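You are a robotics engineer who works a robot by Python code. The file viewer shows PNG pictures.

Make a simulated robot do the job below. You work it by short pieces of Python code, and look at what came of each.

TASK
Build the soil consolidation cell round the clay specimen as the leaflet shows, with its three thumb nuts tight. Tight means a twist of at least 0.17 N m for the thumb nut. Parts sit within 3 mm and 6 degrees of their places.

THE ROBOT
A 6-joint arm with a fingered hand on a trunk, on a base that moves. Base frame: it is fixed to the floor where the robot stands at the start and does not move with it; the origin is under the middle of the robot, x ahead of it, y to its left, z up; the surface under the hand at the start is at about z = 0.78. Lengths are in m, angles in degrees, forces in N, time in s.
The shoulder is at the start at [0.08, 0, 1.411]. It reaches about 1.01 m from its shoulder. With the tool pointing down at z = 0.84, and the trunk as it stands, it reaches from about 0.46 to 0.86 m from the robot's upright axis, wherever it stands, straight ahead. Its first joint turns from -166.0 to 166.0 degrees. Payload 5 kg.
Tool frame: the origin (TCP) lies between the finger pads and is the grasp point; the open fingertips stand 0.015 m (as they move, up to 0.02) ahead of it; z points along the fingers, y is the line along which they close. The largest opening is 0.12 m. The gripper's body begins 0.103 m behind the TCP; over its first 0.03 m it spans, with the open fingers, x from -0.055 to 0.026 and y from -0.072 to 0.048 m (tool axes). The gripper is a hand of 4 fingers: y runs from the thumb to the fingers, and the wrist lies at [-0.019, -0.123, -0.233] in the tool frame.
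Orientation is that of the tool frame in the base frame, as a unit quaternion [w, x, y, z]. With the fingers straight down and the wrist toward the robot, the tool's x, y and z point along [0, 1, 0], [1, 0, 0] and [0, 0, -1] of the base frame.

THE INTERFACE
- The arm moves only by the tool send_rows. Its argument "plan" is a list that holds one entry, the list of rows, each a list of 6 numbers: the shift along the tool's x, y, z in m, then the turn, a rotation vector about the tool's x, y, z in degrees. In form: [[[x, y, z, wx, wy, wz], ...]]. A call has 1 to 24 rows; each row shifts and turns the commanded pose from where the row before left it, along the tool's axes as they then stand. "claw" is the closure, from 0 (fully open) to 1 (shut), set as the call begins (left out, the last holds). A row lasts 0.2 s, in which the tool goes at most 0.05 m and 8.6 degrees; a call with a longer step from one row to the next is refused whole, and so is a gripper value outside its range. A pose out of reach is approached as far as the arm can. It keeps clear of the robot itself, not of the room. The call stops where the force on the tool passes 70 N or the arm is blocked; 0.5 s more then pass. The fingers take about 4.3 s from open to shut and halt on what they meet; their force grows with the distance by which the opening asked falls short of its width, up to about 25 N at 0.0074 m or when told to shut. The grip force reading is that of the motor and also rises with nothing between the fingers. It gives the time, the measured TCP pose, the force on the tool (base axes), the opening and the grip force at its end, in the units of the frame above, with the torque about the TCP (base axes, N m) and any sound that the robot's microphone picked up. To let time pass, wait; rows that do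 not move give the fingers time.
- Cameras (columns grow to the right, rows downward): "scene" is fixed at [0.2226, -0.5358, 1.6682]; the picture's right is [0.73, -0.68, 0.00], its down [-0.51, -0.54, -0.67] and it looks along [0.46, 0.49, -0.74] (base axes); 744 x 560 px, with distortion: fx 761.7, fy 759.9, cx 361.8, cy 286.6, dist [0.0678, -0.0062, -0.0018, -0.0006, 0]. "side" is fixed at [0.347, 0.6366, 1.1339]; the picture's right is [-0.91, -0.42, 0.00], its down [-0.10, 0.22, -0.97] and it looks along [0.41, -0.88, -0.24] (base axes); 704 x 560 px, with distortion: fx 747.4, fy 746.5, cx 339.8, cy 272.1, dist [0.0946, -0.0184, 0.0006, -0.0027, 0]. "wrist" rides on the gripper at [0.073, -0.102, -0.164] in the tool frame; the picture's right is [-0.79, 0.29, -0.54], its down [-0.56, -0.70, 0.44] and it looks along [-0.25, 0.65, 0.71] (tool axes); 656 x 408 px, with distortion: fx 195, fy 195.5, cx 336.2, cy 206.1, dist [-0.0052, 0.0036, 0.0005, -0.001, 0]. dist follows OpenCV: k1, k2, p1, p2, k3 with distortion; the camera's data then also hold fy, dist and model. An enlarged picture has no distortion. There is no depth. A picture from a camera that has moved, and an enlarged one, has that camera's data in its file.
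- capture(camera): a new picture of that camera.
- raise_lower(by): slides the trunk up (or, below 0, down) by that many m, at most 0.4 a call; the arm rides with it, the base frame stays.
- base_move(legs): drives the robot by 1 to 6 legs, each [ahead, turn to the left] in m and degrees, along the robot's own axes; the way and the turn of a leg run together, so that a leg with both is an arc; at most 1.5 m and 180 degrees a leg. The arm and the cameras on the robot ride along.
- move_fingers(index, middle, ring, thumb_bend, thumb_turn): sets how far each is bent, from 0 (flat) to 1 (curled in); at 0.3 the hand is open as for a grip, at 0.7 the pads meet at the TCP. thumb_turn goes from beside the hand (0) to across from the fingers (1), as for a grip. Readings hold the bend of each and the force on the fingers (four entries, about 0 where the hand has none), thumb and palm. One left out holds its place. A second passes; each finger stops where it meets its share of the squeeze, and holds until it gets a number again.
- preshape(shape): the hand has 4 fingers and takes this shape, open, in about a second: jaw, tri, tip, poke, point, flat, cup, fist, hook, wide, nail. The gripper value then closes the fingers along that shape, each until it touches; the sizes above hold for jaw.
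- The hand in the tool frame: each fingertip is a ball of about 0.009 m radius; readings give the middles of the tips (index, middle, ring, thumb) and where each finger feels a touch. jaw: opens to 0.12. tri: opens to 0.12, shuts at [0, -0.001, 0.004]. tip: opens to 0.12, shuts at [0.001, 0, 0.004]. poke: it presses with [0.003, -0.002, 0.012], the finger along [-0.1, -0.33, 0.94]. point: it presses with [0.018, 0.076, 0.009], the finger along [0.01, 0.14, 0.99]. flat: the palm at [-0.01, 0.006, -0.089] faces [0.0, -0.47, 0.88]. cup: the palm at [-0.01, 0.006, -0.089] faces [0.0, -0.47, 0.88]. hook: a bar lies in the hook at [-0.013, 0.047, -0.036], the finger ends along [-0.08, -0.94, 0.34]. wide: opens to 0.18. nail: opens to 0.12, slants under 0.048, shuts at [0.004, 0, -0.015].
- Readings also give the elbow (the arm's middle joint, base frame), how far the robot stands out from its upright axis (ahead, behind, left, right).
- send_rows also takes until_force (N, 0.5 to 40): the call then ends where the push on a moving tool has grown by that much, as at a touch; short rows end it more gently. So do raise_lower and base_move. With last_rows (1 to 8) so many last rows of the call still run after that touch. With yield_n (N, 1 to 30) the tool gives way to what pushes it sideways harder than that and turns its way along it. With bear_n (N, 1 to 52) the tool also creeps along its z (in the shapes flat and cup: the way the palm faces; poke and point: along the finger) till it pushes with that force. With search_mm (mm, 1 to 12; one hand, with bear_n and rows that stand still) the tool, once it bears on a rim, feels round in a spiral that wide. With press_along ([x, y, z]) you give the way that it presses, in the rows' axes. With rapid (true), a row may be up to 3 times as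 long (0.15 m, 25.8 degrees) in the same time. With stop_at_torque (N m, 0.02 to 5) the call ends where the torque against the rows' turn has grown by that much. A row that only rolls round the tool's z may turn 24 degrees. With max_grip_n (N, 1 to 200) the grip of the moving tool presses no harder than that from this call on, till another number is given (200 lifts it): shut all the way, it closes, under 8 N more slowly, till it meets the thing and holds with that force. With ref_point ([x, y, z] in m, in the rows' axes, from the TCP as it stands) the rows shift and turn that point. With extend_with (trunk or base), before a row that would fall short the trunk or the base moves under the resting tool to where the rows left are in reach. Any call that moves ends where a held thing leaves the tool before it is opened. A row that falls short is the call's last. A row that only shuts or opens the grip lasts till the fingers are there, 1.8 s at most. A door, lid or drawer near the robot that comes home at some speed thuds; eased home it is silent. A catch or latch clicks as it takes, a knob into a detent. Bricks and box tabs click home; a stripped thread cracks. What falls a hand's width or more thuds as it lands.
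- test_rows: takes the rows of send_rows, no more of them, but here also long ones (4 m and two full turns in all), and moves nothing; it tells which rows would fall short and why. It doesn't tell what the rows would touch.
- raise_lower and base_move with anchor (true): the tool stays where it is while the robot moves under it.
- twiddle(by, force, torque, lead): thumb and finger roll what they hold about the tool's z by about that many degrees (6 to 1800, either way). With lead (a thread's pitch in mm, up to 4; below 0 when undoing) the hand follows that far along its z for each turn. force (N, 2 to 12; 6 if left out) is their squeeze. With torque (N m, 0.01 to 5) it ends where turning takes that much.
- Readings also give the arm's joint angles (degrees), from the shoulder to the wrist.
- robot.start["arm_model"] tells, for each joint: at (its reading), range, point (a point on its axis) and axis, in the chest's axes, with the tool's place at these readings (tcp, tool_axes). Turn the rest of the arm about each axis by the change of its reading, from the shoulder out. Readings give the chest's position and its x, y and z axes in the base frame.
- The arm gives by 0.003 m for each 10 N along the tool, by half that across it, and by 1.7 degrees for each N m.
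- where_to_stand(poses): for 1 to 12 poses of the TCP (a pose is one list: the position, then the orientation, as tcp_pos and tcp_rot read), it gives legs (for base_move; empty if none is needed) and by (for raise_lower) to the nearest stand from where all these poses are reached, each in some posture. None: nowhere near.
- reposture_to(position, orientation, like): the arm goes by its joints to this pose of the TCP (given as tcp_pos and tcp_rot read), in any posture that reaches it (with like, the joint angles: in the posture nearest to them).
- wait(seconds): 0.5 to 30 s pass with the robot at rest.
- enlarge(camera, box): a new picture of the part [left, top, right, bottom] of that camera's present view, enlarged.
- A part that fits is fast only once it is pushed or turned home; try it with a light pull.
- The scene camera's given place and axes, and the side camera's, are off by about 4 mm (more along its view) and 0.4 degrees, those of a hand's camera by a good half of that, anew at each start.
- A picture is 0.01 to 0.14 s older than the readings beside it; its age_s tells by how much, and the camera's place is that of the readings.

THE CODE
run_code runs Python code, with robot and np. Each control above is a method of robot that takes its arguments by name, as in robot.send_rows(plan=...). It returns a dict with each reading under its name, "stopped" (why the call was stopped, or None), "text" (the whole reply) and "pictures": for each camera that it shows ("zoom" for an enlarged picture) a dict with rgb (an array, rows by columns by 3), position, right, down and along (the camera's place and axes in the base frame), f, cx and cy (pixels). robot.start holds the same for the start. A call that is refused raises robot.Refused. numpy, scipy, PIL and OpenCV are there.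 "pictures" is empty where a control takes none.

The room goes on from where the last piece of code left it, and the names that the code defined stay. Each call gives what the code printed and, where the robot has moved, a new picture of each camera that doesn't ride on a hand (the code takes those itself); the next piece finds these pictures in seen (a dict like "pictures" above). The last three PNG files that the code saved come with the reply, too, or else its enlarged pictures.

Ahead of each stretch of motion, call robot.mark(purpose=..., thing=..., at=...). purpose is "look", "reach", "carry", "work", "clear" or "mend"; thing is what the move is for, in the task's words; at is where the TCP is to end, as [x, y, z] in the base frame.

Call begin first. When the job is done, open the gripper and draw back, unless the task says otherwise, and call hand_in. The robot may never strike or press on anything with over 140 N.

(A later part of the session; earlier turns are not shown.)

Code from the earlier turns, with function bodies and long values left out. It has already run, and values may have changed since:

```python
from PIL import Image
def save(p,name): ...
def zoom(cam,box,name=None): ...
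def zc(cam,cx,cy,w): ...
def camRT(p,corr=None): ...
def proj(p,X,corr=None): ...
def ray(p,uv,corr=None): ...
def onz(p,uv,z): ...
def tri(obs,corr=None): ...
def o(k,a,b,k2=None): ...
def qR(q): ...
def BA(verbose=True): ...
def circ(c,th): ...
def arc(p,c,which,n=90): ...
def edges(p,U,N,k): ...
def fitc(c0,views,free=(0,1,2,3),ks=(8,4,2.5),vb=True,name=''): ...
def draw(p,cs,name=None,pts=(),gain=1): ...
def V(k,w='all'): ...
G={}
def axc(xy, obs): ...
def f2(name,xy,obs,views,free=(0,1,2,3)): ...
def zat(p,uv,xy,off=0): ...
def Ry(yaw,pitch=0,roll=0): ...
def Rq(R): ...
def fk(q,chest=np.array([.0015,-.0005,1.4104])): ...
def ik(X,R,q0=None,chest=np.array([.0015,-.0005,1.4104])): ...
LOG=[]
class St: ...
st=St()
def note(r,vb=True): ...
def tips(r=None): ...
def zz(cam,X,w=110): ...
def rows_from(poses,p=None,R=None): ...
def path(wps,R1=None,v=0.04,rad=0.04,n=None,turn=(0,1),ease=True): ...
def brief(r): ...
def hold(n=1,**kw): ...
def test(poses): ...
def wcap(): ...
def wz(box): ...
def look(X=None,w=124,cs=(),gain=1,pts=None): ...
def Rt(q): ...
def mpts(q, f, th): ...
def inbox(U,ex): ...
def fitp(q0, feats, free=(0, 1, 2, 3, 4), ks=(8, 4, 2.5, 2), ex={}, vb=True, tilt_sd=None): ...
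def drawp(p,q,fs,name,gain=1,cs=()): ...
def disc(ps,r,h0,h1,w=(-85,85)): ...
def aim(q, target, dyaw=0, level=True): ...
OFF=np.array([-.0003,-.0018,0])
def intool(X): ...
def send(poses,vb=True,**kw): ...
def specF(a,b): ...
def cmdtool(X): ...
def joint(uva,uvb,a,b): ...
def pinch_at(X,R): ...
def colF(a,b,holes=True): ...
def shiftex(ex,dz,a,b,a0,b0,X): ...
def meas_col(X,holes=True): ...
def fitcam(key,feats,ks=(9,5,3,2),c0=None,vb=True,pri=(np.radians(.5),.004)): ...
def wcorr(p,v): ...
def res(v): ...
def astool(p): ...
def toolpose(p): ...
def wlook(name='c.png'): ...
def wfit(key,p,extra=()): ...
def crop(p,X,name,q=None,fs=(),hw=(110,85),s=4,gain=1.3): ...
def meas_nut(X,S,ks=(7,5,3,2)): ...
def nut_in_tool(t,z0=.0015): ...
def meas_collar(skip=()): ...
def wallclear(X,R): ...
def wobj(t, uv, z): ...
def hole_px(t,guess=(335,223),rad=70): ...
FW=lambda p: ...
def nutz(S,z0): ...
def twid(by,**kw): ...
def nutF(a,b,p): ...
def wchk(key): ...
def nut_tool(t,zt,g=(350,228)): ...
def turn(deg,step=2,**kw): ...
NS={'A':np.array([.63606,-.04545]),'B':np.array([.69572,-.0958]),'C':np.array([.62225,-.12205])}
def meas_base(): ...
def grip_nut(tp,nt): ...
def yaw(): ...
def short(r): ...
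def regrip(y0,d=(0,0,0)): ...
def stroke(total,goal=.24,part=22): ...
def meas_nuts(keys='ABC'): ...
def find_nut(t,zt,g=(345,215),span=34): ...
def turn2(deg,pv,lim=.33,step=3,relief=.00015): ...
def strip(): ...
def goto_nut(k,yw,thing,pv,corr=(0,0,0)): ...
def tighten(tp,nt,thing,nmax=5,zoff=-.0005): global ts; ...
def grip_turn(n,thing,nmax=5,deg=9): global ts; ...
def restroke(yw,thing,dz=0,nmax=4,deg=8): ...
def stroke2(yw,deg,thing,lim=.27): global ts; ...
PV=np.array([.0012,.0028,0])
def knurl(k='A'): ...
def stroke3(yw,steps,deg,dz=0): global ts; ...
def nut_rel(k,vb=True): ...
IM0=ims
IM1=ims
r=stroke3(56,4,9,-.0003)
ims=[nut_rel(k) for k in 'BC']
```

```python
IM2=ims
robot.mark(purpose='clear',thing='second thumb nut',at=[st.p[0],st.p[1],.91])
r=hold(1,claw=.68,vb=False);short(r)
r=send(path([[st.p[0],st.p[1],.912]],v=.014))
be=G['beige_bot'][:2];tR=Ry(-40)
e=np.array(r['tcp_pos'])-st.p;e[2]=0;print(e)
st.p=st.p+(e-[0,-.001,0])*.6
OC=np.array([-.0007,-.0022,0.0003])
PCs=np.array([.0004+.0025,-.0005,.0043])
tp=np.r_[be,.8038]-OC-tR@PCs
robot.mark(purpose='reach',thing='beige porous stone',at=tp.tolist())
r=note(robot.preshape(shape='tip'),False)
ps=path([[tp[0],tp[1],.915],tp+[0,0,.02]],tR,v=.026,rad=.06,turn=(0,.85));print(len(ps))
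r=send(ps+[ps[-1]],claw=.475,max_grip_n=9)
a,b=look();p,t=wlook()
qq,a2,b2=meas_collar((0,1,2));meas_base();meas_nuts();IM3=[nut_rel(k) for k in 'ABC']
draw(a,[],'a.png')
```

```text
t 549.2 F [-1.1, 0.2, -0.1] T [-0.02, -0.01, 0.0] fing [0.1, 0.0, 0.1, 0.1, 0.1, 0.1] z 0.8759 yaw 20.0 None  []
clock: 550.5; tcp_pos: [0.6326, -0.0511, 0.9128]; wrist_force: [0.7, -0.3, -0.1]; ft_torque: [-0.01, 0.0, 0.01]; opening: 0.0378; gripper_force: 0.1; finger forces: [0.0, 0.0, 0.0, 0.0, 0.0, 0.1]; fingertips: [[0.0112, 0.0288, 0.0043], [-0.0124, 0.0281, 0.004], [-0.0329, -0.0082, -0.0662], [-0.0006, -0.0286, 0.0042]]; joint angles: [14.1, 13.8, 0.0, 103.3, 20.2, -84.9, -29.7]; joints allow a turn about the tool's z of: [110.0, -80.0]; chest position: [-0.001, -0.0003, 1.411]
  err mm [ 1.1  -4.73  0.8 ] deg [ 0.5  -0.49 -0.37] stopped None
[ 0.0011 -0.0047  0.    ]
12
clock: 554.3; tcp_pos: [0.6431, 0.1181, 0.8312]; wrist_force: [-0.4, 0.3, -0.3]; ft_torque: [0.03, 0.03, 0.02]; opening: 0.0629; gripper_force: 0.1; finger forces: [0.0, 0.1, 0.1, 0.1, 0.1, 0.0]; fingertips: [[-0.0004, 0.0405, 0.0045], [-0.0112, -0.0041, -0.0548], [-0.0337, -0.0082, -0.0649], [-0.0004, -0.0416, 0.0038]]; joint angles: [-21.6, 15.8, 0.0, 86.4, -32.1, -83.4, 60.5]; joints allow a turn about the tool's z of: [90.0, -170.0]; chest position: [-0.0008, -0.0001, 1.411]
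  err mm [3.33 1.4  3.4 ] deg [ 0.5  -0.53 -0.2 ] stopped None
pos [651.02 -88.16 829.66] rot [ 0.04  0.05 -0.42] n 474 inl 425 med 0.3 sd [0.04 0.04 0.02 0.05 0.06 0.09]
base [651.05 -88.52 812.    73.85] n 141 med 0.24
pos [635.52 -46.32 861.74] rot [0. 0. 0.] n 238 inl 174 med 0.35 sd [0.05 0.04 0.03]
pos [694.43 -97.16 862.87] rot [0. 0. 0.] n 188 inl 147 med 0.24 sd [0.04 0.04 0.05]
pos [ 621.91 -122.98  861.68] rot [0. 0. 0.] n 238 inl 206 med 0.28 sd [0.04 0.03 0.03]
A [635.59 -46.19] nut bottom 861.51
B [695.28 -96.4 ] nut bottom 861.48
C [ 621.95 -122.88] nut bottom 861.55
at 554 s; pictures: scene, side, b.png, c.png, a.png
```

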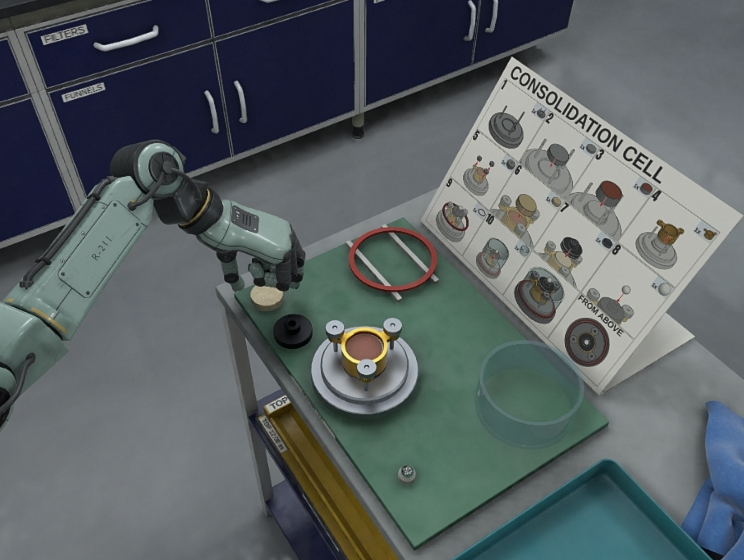

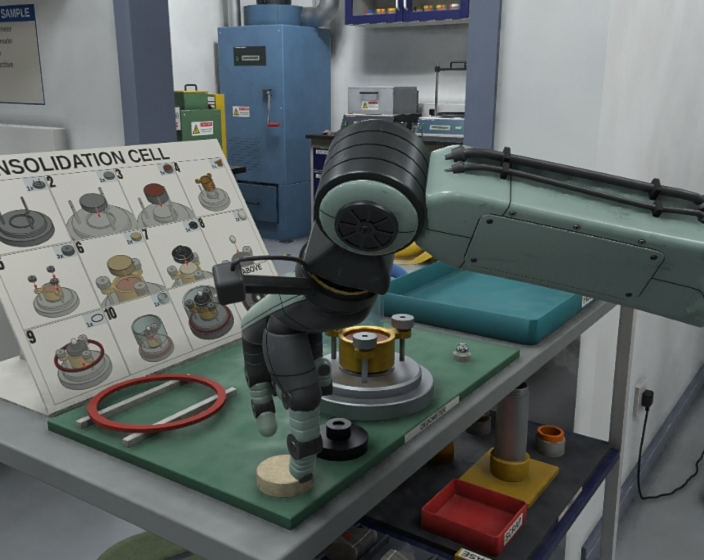

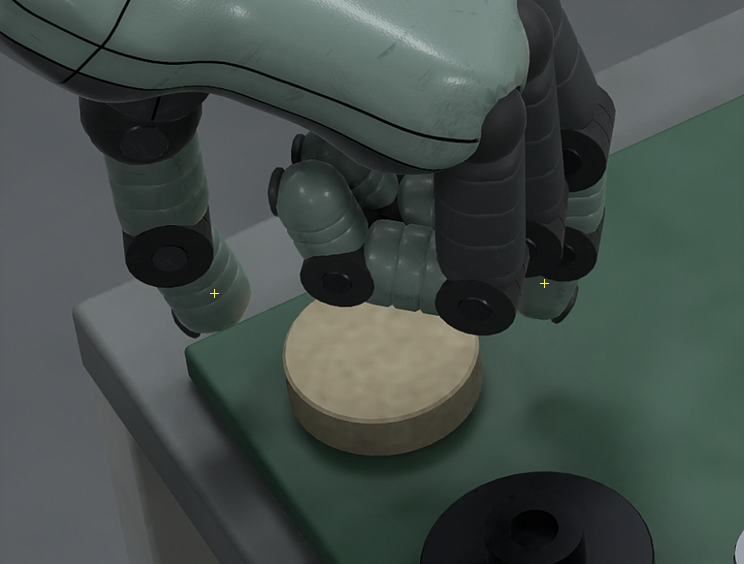

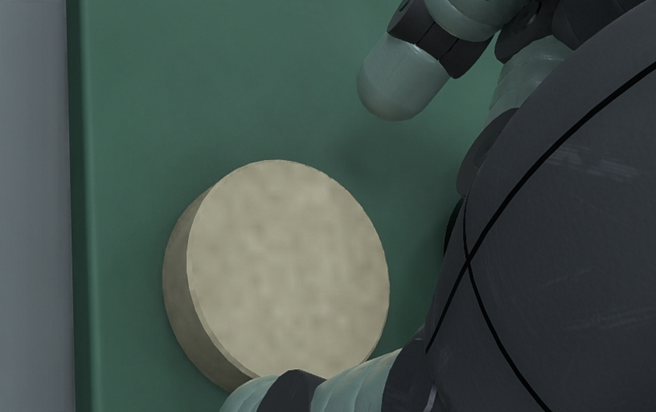

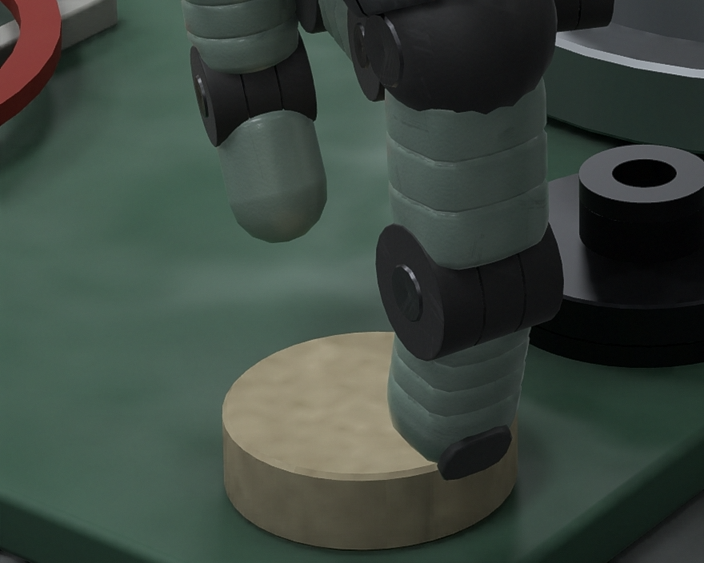

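```python
NS['B']=np.array([.6951,-.0966]);NS['C']=np.array([.62188,-.12305])
IM3=[nut_rel(k) for k in 'BC']
Image.fromarray(np.vstack([np.hstack(x) for x in(IM2,IM3)])).save('c.png')
nutz(list(NS['A']),.8615);nutz(list(NS['C']),.8615)
print([l['text'] for l in LOG[-4:]][0])
print([ (l['clock'],x) for l in LOG for x in l['text'].split('\n') if ':' not in x or 'sound' in x or 'crack' in x or 'click' in x])
```

```text
B [695.29 -96.4 ] nut bottom 861.47
C [ 621.95 -122.88] nut bottom 861.54
pos [635.8  -46.32 861.75] rot [0. 0. 0.] n 153 inl 117 med 0.32 sd [0.04 0.03]
pos [ 622.1  -123.05  861.68] rot [0. 0. 0.] n 150 inl 117 med 0.18 sd [0.05 0.03]
clock: 549.2
tcp_pos: [0.6338, -0.049, 0.8759]
tcp_rot: [0.001, 0.576, 0.817, 0.006]
wrist_force: [-1.1, 0.2, -0.1]
mean force: [-0.27, -0.07, 0.0]
ft_torque: [-0.02, -0.01, 0.0]
opening: 0.0381
gripper_force: 0.0
shape: tri
bend: [0.57, 0.57, 0.95, 0.58, 1.0]
finger forces: [0.1, 0.0, 0.1, 0.1, 0.1, 0.1]
fingertips: [[0.0112, 0.0288, 0.0043], [-0.0124, 0.0281, 0.004], [-0.0329, -0.0082, -0.0662], [-0.0006, -0.0286, 0.0042]]
joint angles: [14.0, 12.3, 0.0, 98.9, 20.4, -79.4, -31.7]
elbow: [0.1995, -0.0274, 1.0224]
joints allow a turn about the tool's z of: [130.0, -100.0]
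trunk travel left (down, up): [-0.69, 0.15]
robot x, y, heading: [-0.0016, 0.0025, -0.1]
stands out: [0.71, 0.296, 0.338, 0.338]
chest position: [-0.0009, -0.0004, 1.411]
chest axes: [[1.0, 0.0, -0.0001], [0.0, 1.0, 0.0], [0.0001, 0.0, 1.0]]
[]
at 554 s; pictures: c.png, b.png
```

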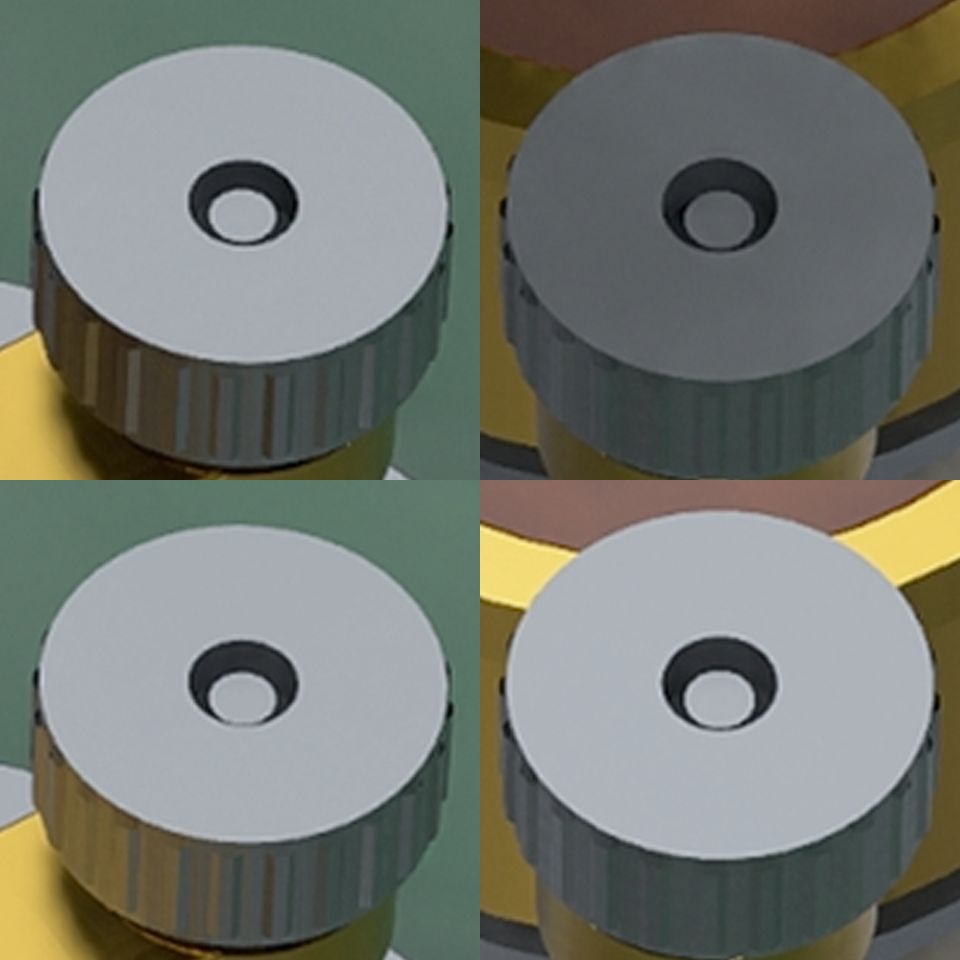

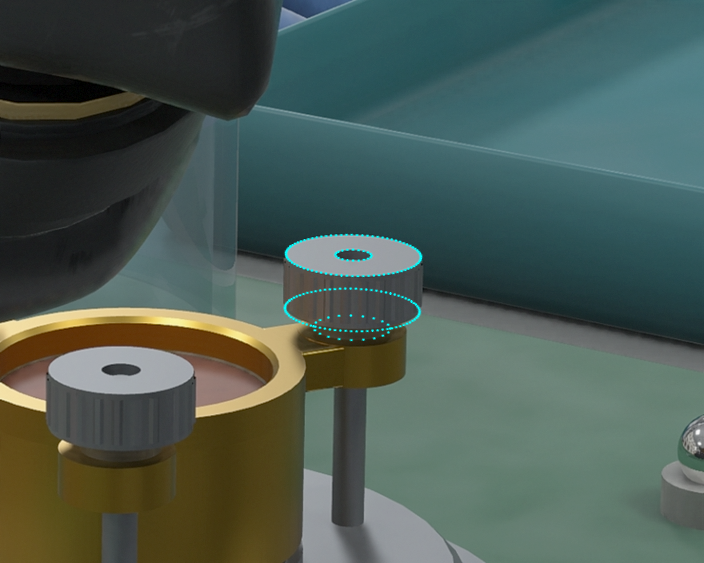

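```python
st.R=qR(st.r['tcp_rot']);st.p=np.array(st.r['tcp_pos'])-[.0003,-.001,.001];HOVER=(st.p.copy(),st.R.copy())
NS['C']=np.array([.62193,-.12295])
tR=Ry(-25);tp=np.r_[NS['C'],.8755]-tR@PV+[0,.001,0]
robot.mark(purpose='reach',thing='first thumb nut',at=tp.tolist())
r=send(path([[st.p[0],st.p[1],.87],[st.p[0]-.003,st.p[1]-.04,.90]],v=.024,rad=.02),vb=False)
r=note(robot.preshape(shape='tri'),False)
ps=path([[tp[0]+.01,tp[1]+.13,.925],[tp[0],tp[1],.92],tp+[0,0,.018]],tR,v=.02,rad=[.04,.024],turn=(0,.9));print(len(ps))
r=send(ps+[ps[-1]],claw=.68)
p,t=wlook('a.png');z=st.p[2]+.0005-.8757
nt=find_nut(t,z,proj(t,[PV[0],PV[1],z]));print('nut in tool',nt*1000)
drawp(t,np.r_[nt,0,0,0],[(0,0,0,.01235)],'a.png')
```

```text
14
clock: 560.3; tcp_pos: [0.6186, -0.1228, 0.8931]; wrist_force: [0.2, -0.3, 0.8]; ft_torque: [0.02, -0.01, 0.03]; opening: 0.0392; gripper_force: 0.1; finger forces: [0.1, 0.0, 0.0, 0.1, 0.0, 0.0]; fingertips: [[0.0109, 0.0277, 0.0043], [-0.011, 0.0283, 0.004], [-0.0337, -0.0082, -0.0649], [0.0008, -0.0292, 0.0031]]; joint angles: [11.9, 9.4, 0.0, 106.1, -8.0, -79.4, 12.4]; joints allow a turn about the tool's z of: [80.0, -120.0]; chest position: [-0.0009, -0.0003, 1.411]
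  err mm [-0.29 -0.95 -0.4 ] deg [ 0.25  0.03 -0.42] stopped None
nut in tool [ 0.6528  5.3758 18.3   ]
at 560 s; pictures: scene, side, a.png
```

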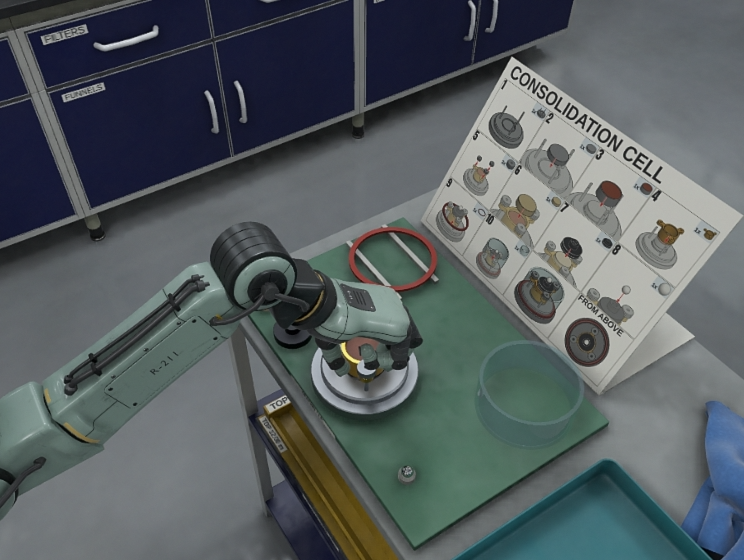

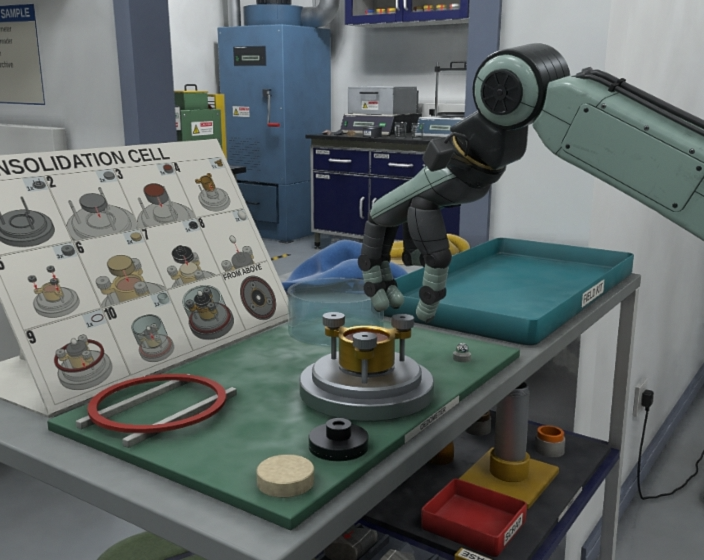

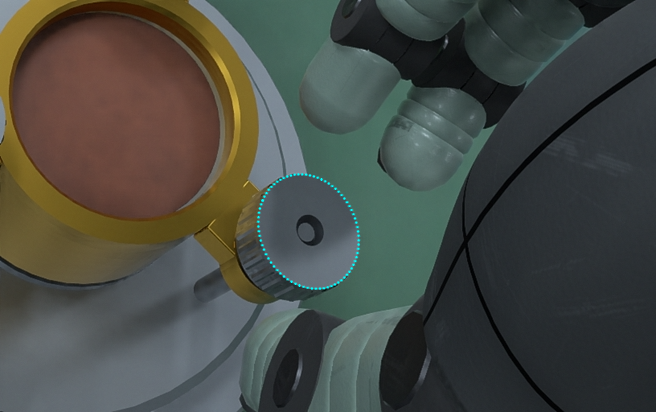

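```python
PV=np.array([.0006,.0028,0])
tp=tp+st.R@np.r_[(nt[:2]-PV[:2])*.8,0]+[0,0,.0005]
r=send(path([tp+[0,0,.010],tp],v=.006,rad=.004)+[(tp,st.R)],until_force=4,vb=False);short(r)
p,t=wlook(None);n=find_nut(t,0,(355,215));print(n*1000)
robot.mark(purpose='work',thing='first thumb nut',at=st.p.tolist())
K=[knurl('C')]
e=n[:2]-PV[:2];d=np.r_[e*.7,0] if np.linalg.norm(e)>.0008 else np.zeros(3)
r=send([(st.p+st.R@d,st.R)]*(8 if d.any() else 2),claw=1,max_grip_n=200,vb=False);short(r)
st.pv=np.r_[n[:2]-d[:2],0];ts=[];K.append(knurl('C'))
for i in range(4):
    r=turn2(8,st.pv,lim=.34,relief=0);print('     ',r.get('touch'));K.append(knurl('C'))
    if r['stopped'] or st.tau>.245: break
im=np.vstack([np.clip((k-np.median(k[:,150:300]))*6+128,0,255) for k in K]).astype(np.uint8);Image.fromarray(im).resize((1120,im.shape[0]*2)).save('c.png')
nutz(list(NS['A']),.8615);nutz(list(NS['B']),.8615)
```

```text
t 561.9 F [0.0, -0.4, 0.3] T [-0.04, -0.01, 0.01] fing [0.0, 0.1, 0.1, 0.0, 0.0, 0.1] z 0.8755 yaw -25.0 None  []
[1.9743 2.9243 0.    ]
  t 564.0 F [-0.3, -6.1, -0.4] T [-0.02, -0.07, -0.16] fing [18.2, 8.2, 0.0, 0.0, 19.9, 0.0] z 0.8739 yaw -25.0 None  []
  t 564.9 F [-2.8, -5.9, -0.4] T [-0.07, -0.05, 0.06] fing [15.4, 13.4, 0.0, 0.0, 22.4, 0.0] z 0.8758 yaw -33.0 None  []
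     tau 0.076 nut [ 2.7  2.  -0.5] [[0.012, 0.0163, 0.0046], [-0.0109, 0.0125, 0.003], [-0.0043, -0.0171, 0.0042]] [-1.9 -3.4 -0.2]
      [[0.0082, 0.0101, 0.0051], [-0.0062, 0.0085, 0.0029], None, [0.0006, -0.0102, 0.0031]]
  t 565.8 F [-1.8, -1.7, 0.8] T [-0.01, -0.03, 0.16] fing [16.9, 12.7, 0.0, 0.0, 23.8, 0.1] z 0.8747 yaw -41.0 None  []
     tau 0.166 nut [ 1.9  2.5 -0.5] [[0.012, 0.0163, 0.0046], [-0.0116, 0.013, 0.0035], [-0.0033, -0.017, 0.0026]] [-1.7 -2.2 -1.3]
      [[0.0089, 0.0113, 0.0047], [-0.0062, 0.0088, 0.0037], None, [-0.0024, -0.0105, 0.0033]]
  t 566.8 F [-0.9, -1.4, -0.4] T [0.0, -0.04, 0.29] fing [20.6, 13.1, 0.0, 0.0, 25.2, 0.0] z 0.8747 yaw -49.0 None  []
     tau 0.294 nut [ 1.3  2.2 -0.5] [[0.0124, 0.0146, 0.0047], [-0.0119, 0.0127, 0.0045], [-0.0042, -0.0172, 0.003]] [-1.7 -2.  -1.3]
      [[0.0082, 0.0123, 0.0047], [-0.0074, 0.0093, 0.0041], None, [-0.0022, -0.0097, 0.0034]]
pos [635.84 -46.32 861.54] rot [0. 0. 0.] n 144 inl 116 med 0.29 sd [0.05 0.03]
pos [695.58 -96.6  861.17] rot [0. 0. 0.] n 134 inl 112 med 0.19 sd [0.05 0.03]
at 567 s; pictures: scene, side, c.png, b.png
```

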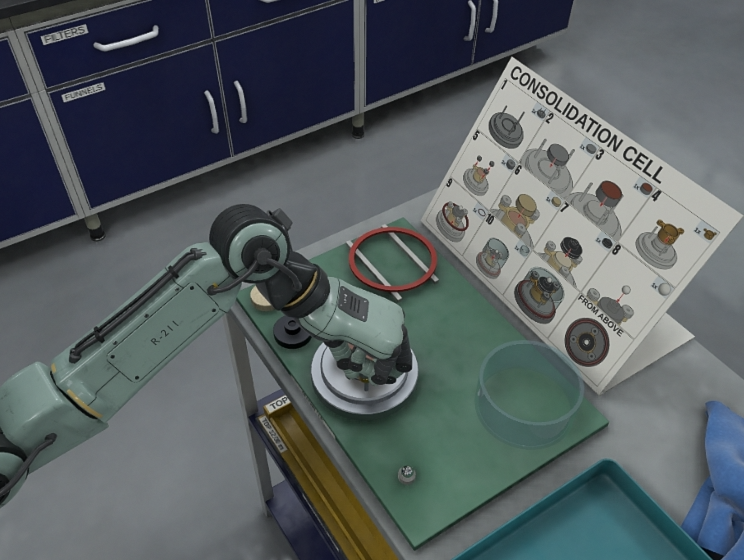

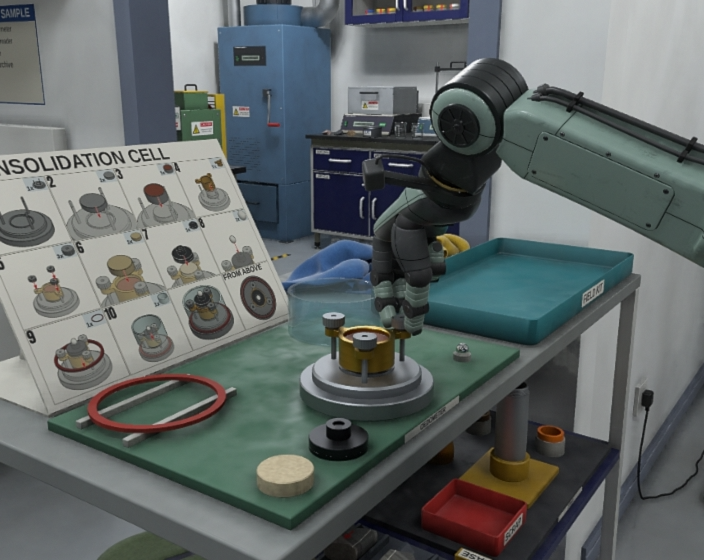

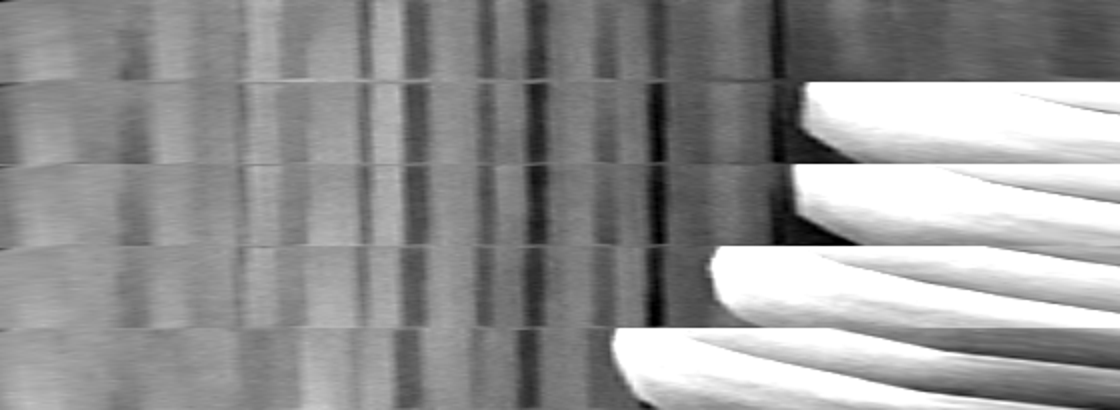

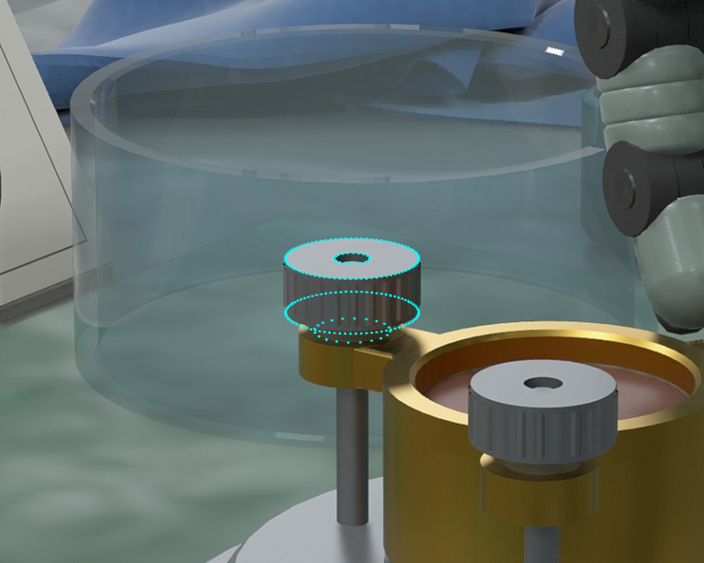

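```python
robot.mark(purpose='clear',thing='first thumb nut',at=[st.p[0],st.p[1],.91])
r=hold(1,claw=.68,vb=False);short(r)
r=send(path([[st.p[0],st.p[1],.912]],v=.014))
tR=Ry(-40);OC=np.array([-.0007,-.0025,0.0008])
tp=np.r_[be,.8040]-OC-tR@PCs
robot.mark(purpose='reach',thing='beige porous stone',at=tp.tolist())
r=note(robot.preshape(shape='tip'),False)
ps=path([[tp[0],tp[1],.915],tp+[0,0,.02]],tR,v=.03,rad=.07,turn=(0,.85));print(len(ps))
r=send(ps+[ps[-1]],claw=.475,max_grip_n=9)
a,b=look();p,t=wlook()
def disc_in_tool(t,zt,r_,g,ex=[(200,365,440,412)]):
    q=fitp([g[0],g[1],zt],[(t,(0,0,0,r_),(-180,180))],free=(0,1),ks=(20,12,6,3),ex={'tool':ex},vb=False)
    drawp(t,q,[(0,0,0,r_)],'c.png');print('in tool',q[:3]*1000);return q[:3]
nt=disc_in_tool(t,st.p[2]+.0008-.8057,.0241,PCs)
```

```text
t 568.3 F [-0.5, -0.4, -0.1] T [0.04, 0.0, 0.0] fing [0.0, 0.1, 0.0, 0.1, 0.1, 0.0] z 0.8766 yaw -49.0 None  []
clock: 569.5; tcp_pos: [0.6213, -0.1222, 0.9095]; wrist_force: [-0.5, 0.4, 0.2]; ft_torque: [-0.02, 0.02, -0.01]; opening: 0.0403; gripper_force: 0.0; finger forces: [0.0, 0.0, 0.0, 0.1, 0.0, 0.1]; fingertips: [[0.011, 0.0273, 0.0053], [-0.0111, 0.0282, 0.0053], [-0.0333, -0.0076, -0.0662], [-0.0003, -0.0303, 0.003]]; joint angles: [5.4, 12.9, 0.0, 104.3, -24.6, -89.0, 37.8]; joints allow a turn about the tool's z of: [50.0, -140.0]; chest position: [-0.0004, -0.0004, 1.4108]
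  err mm [-0.33 -1.54 -2.5 ] deg [ 0.07  0.15 -0.14] stopped None
13
clock: 573.5; tcp_pos: [0.6404, 0.1155, 0.8266]; wrist_force: [-0.8, -0.3, -0.2]; ft_torque: [0.01, -0.01, -0.02]; opening: 0.0628; gripper_force: 0.0; finger forces: [0.1, 0.1, 0.0, 0.0, 0.0, 0.0]; fingertips: [[-0.0003, 0.0396, 0.0053], [-0.0108, -0.0042, -0.0556], [-0.0324, -0.0076, -0.0651], [-0.0005, -0.0424, 0.0026]]; joint angles: [-21.5, 15.8, 0.0, 86.0, -31.8, -83.4, 60.1]; joints allow a turn about the tool's z of: [90.0, -170.0]; chest position: [-0.0003, -0.0004, 1.4108]
  err mm [ 0.63 -1.5  -0.9 ] deg [ 0.37  0.3  -0.1 ] stopped None
in tool [ 1.2347  0.8222 22.6   ]
at 574 s; pictures: scene, side, a.png, b.png, c.png
```

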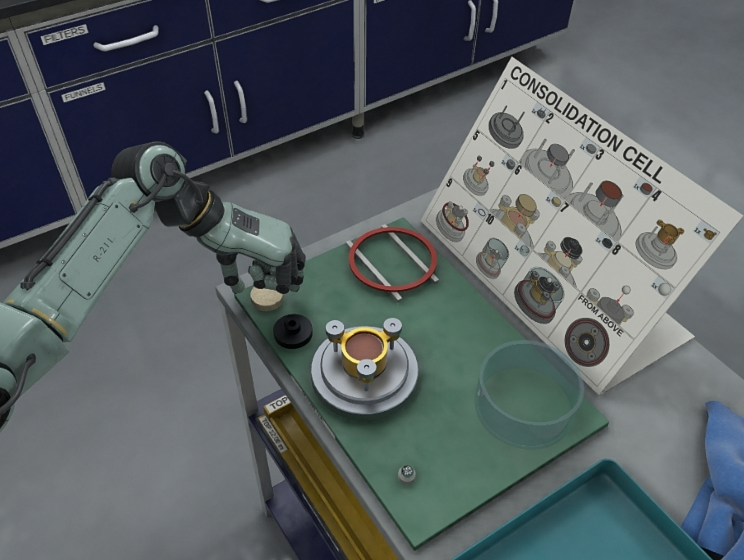

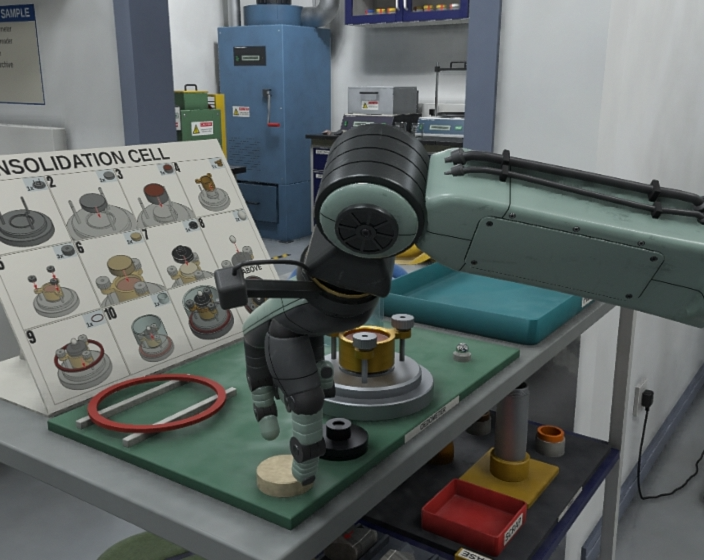

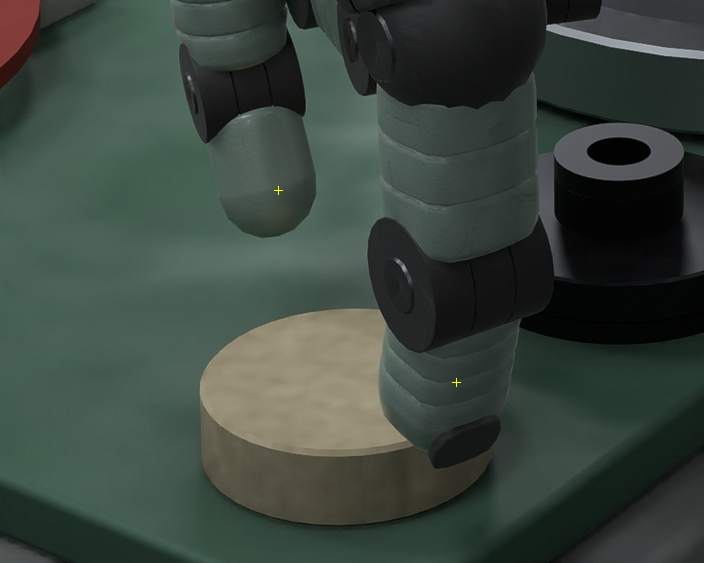

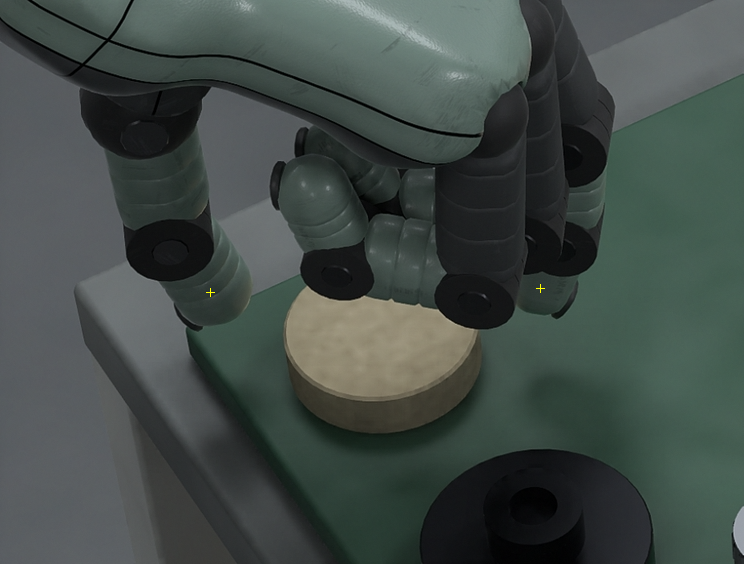

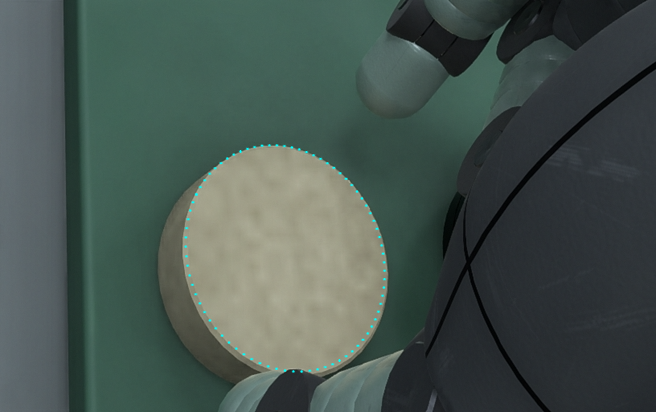

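```python
import inspect
a,b=look([*be[:2],.805],w=130)
c=robot.capture(camera='scene')['pictures']['scene']
from PIL import Image
Image.fromarray(c['rgb']).save('c.png')
```

```text
at 574 s; pictures: a.png, b.png, c.png
```

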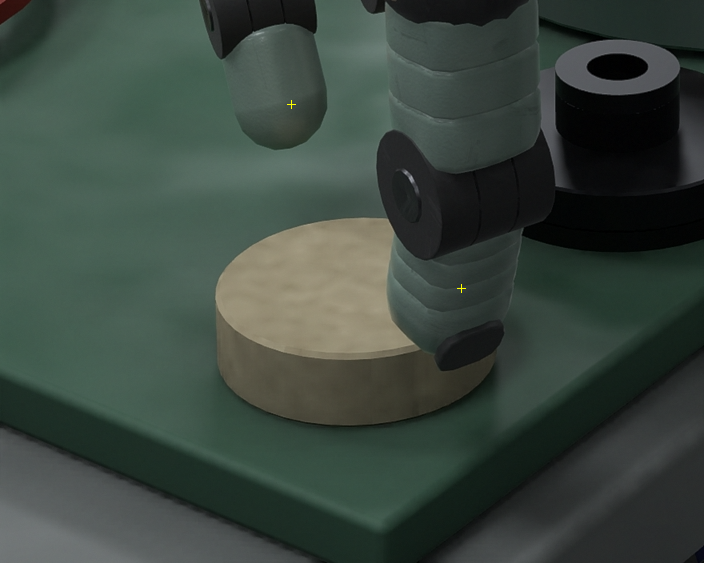

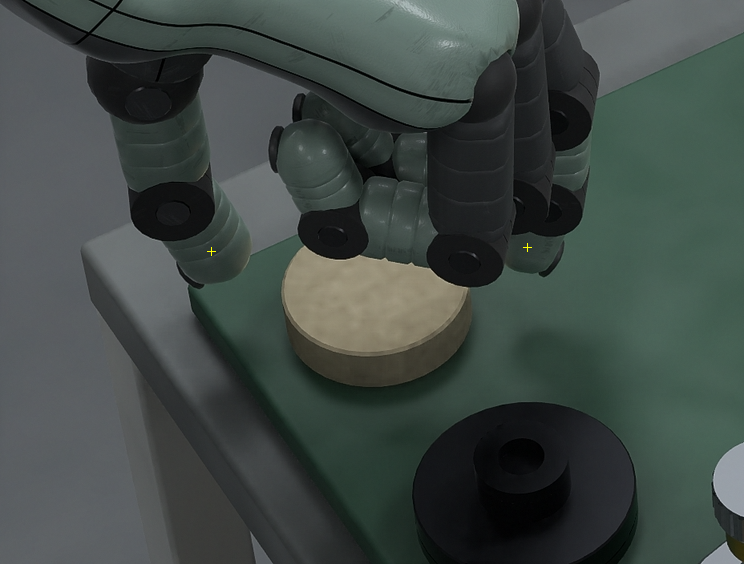

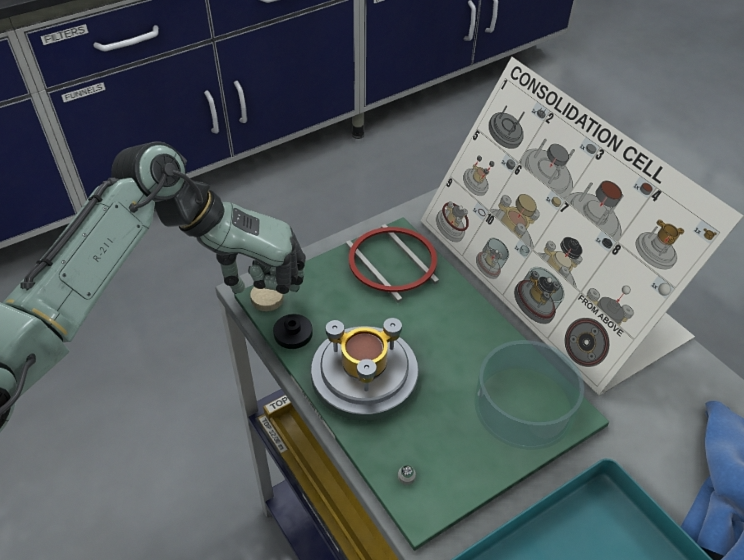

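```python
tp=st.p+st.R@np.array([-.0011,.0011,.0205]); tR=Ry(-40,-1.5)
robot.mark(purpose='reach',thing='beige porous stone',at=list(tp))
r=send(path([tp],tR,v=.008),until_force=4)
a,b=look([*be[:2],.805],w=110)
p,t=wlook(); nt2=disc_in_tool(t,.0021,.0239,[.0029,-.0005])
```

```text
clock: 575.1; tcp_pos: [0.6396, 0.1145, 0.8078]; wrist_force: [0.1, -0.8, -0.1]; ft_torque: [0.01, -0.01, 0.01]; opening: 0.0628; gripper_force: 0.1; finger forces: [0.1, 0.0, 0.1, 0.1, 0.0, 0.0]; fingertips: [[-0.0003, 0.0396, 0.0053], [-0.0108, -0.0042, -0.0556], [-0.0324, -0.0076, -0.0651], [-0.0005, -0.0424, 0.0026]]; joint angles: [-22.0, 15.1, 0.0, 83.3, -33.5, -80.3, 62.4]; joints allow a turn about the tool's z of: [80.0, -170.0]; chest position: [-0.0005, -0.0004, 1.4108]
  err mm [-0.3  -0.95  0.8 ] deg [ 0.28  0.45 -0.2 ] stopped None
in tool [ 4.006  -0.4134  2.1   ]
at 575 s; pictures: scene, side, a.png, b.png, c.png
```

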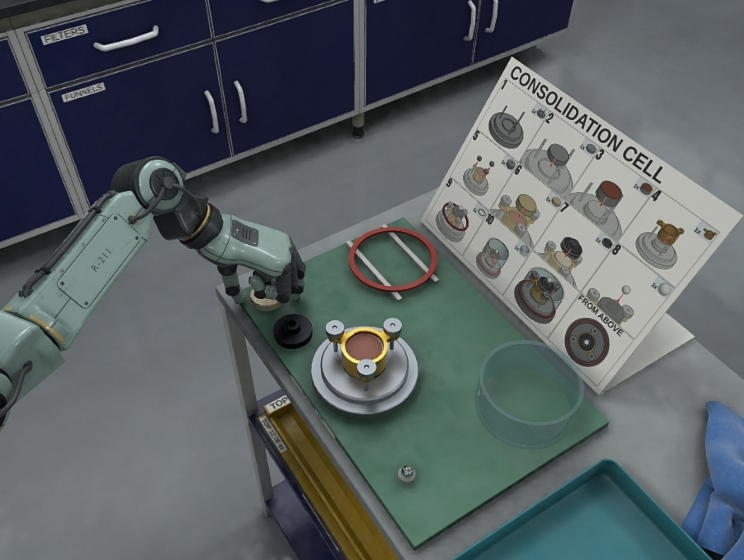

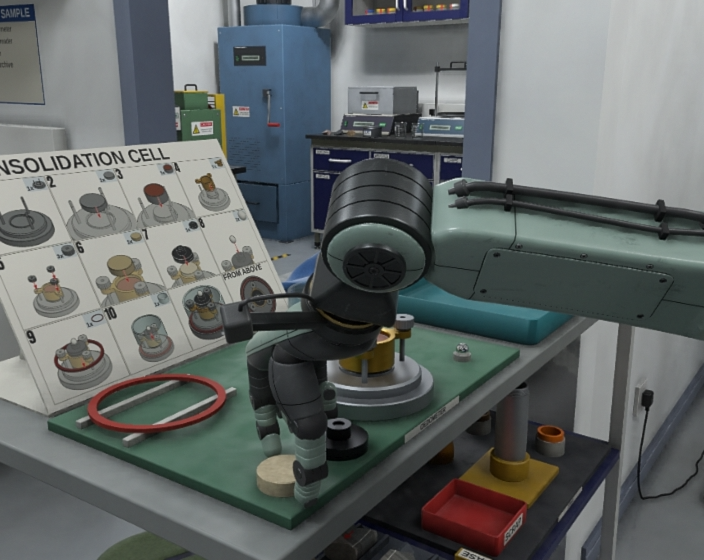

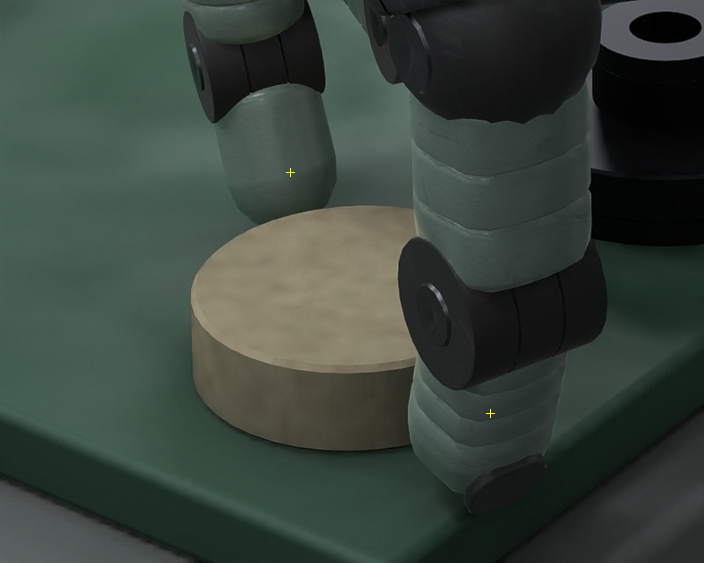

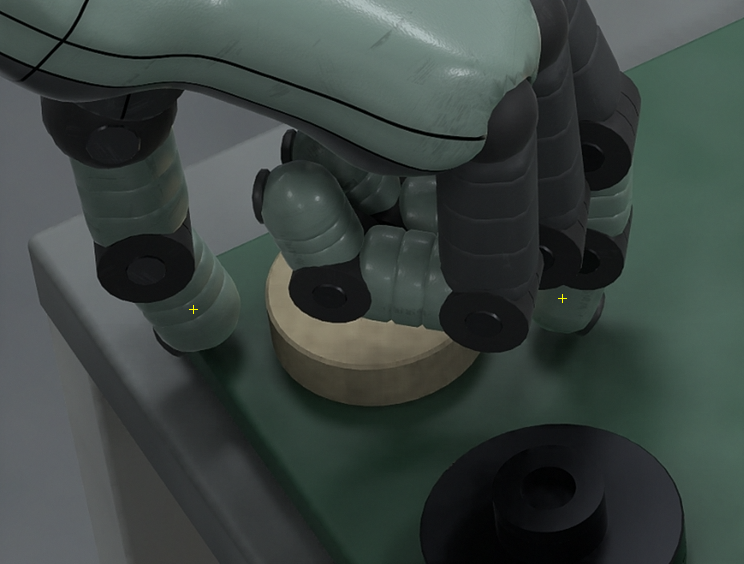

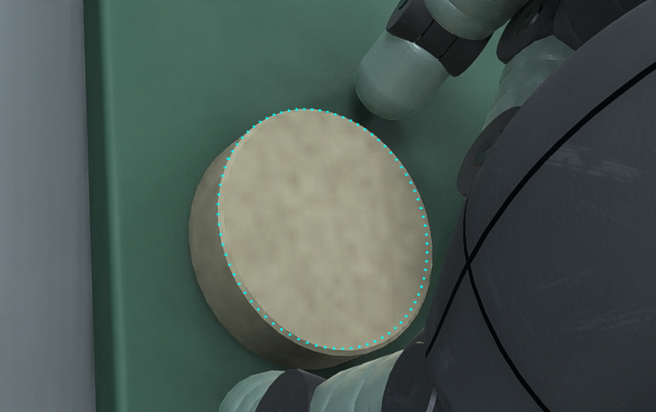

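```python
q=fitp([.003,-.001,.003],[(t,(0,0,0,.0247),(-180,180))],free=(0,1,2),ks=(8,4,3,2),ex={'tool':[(200,365,440,412)]})
q=fitp([.003,-.001,.003],[(t,(0,0,0,.0247),(-180,180))],free=(0,1),ks=(8,4,3,2),ex={'tool':[(200,365,440,412)]})
drawp(t,q,[(0,0,0,.0247)],'c.png')
print(tips()[[0,3]]+OFF, be, st.R.T@(np.array([*be[:2],.8057])-(np.array(st.r['tcp_pos'])+OFF)))
```

```text
pos [ 2.8  -0.11  3.09] rot [0. 0. 0.] n 60 inl 53 med 0.48 sd [0.17 0.23 0.37]
pos [ 2.84 -0.15  3.  ] rot [0. 0. 0.] n 60 inl 55 med 0.5 sd [0.08 0.09]
[[0.6694 0.0869 0.8032]
 [0.6066 0.1397 0.8045]] [0.6405 0.117 ] [ 0.0041 -0.0019  0.0021]
at 575 s; pictures: c.png
```

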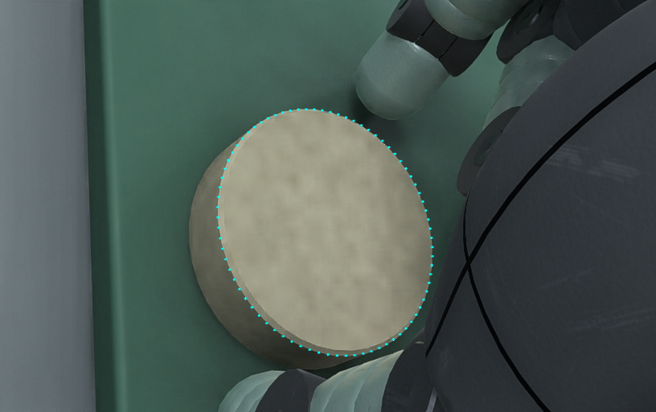

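```python
tp=st.p+np.array([0,0,-.0006])
r=send([(tp,st.R)]*8,claw=1.0,max_grip_n=9)
a,b=look([*be[:2],.805],w=110)
p,t=wlook();q=fitp([.003,-.001,.003],[(t,(0,0,0,.0247),(-180,180))],free=(0,1,2),ks=(12,8,4,3,2),ex={'tool':[(200,345,440,412)]});drawp(t,q,[(0,0,0,.0247)],'c.png')
```

```text
clock: 577.9; tcp_pos: [0.6391, 0.1142, 0.808]; wrist_force: [-0.3, 1.0, 0.8]; mean force: [-0.62, 0.33, 1.15]; ft_torque: [0.07, 0.08, 0.04]; opening: 0.0429; gripper_force: 8.9; finger forces: [8.2, 0.1, 0.1, 0.1, 9.7, 0.0]; fingertips: [[0.0005, 0.0279, 0.0056], [-0.0107, -0.0026, -0.0682], [-0.0328, -0.0057, -0.0783], [-0.0004, -0.0337, 0.0047]]; touch: [[0.0017, 0.0225, 0.0047], -, -, [0.0006, -0.0276, 0.0048]]; joint angles: [-22.1, 14.9, 0.0, 83.4, -33.8, -80.1, 62.6]; joints allow a turn about the tool's z of: [80.0, -170.0]; chest position: [-0.0005, -0.0003, 1.4108]
  err mm [-0.8  -1.25  1.6 ] deg [ 0.02  0.2  -0.1 ] stopped None
pos [ 3.44 -0.74  2.66] rot [0. 0. 0.] n 48 inl 42 med 0.25 sd [0.14 0.25 0.37]
at 578 s; pictures: scene, side, a.png, b.png, c.png
```

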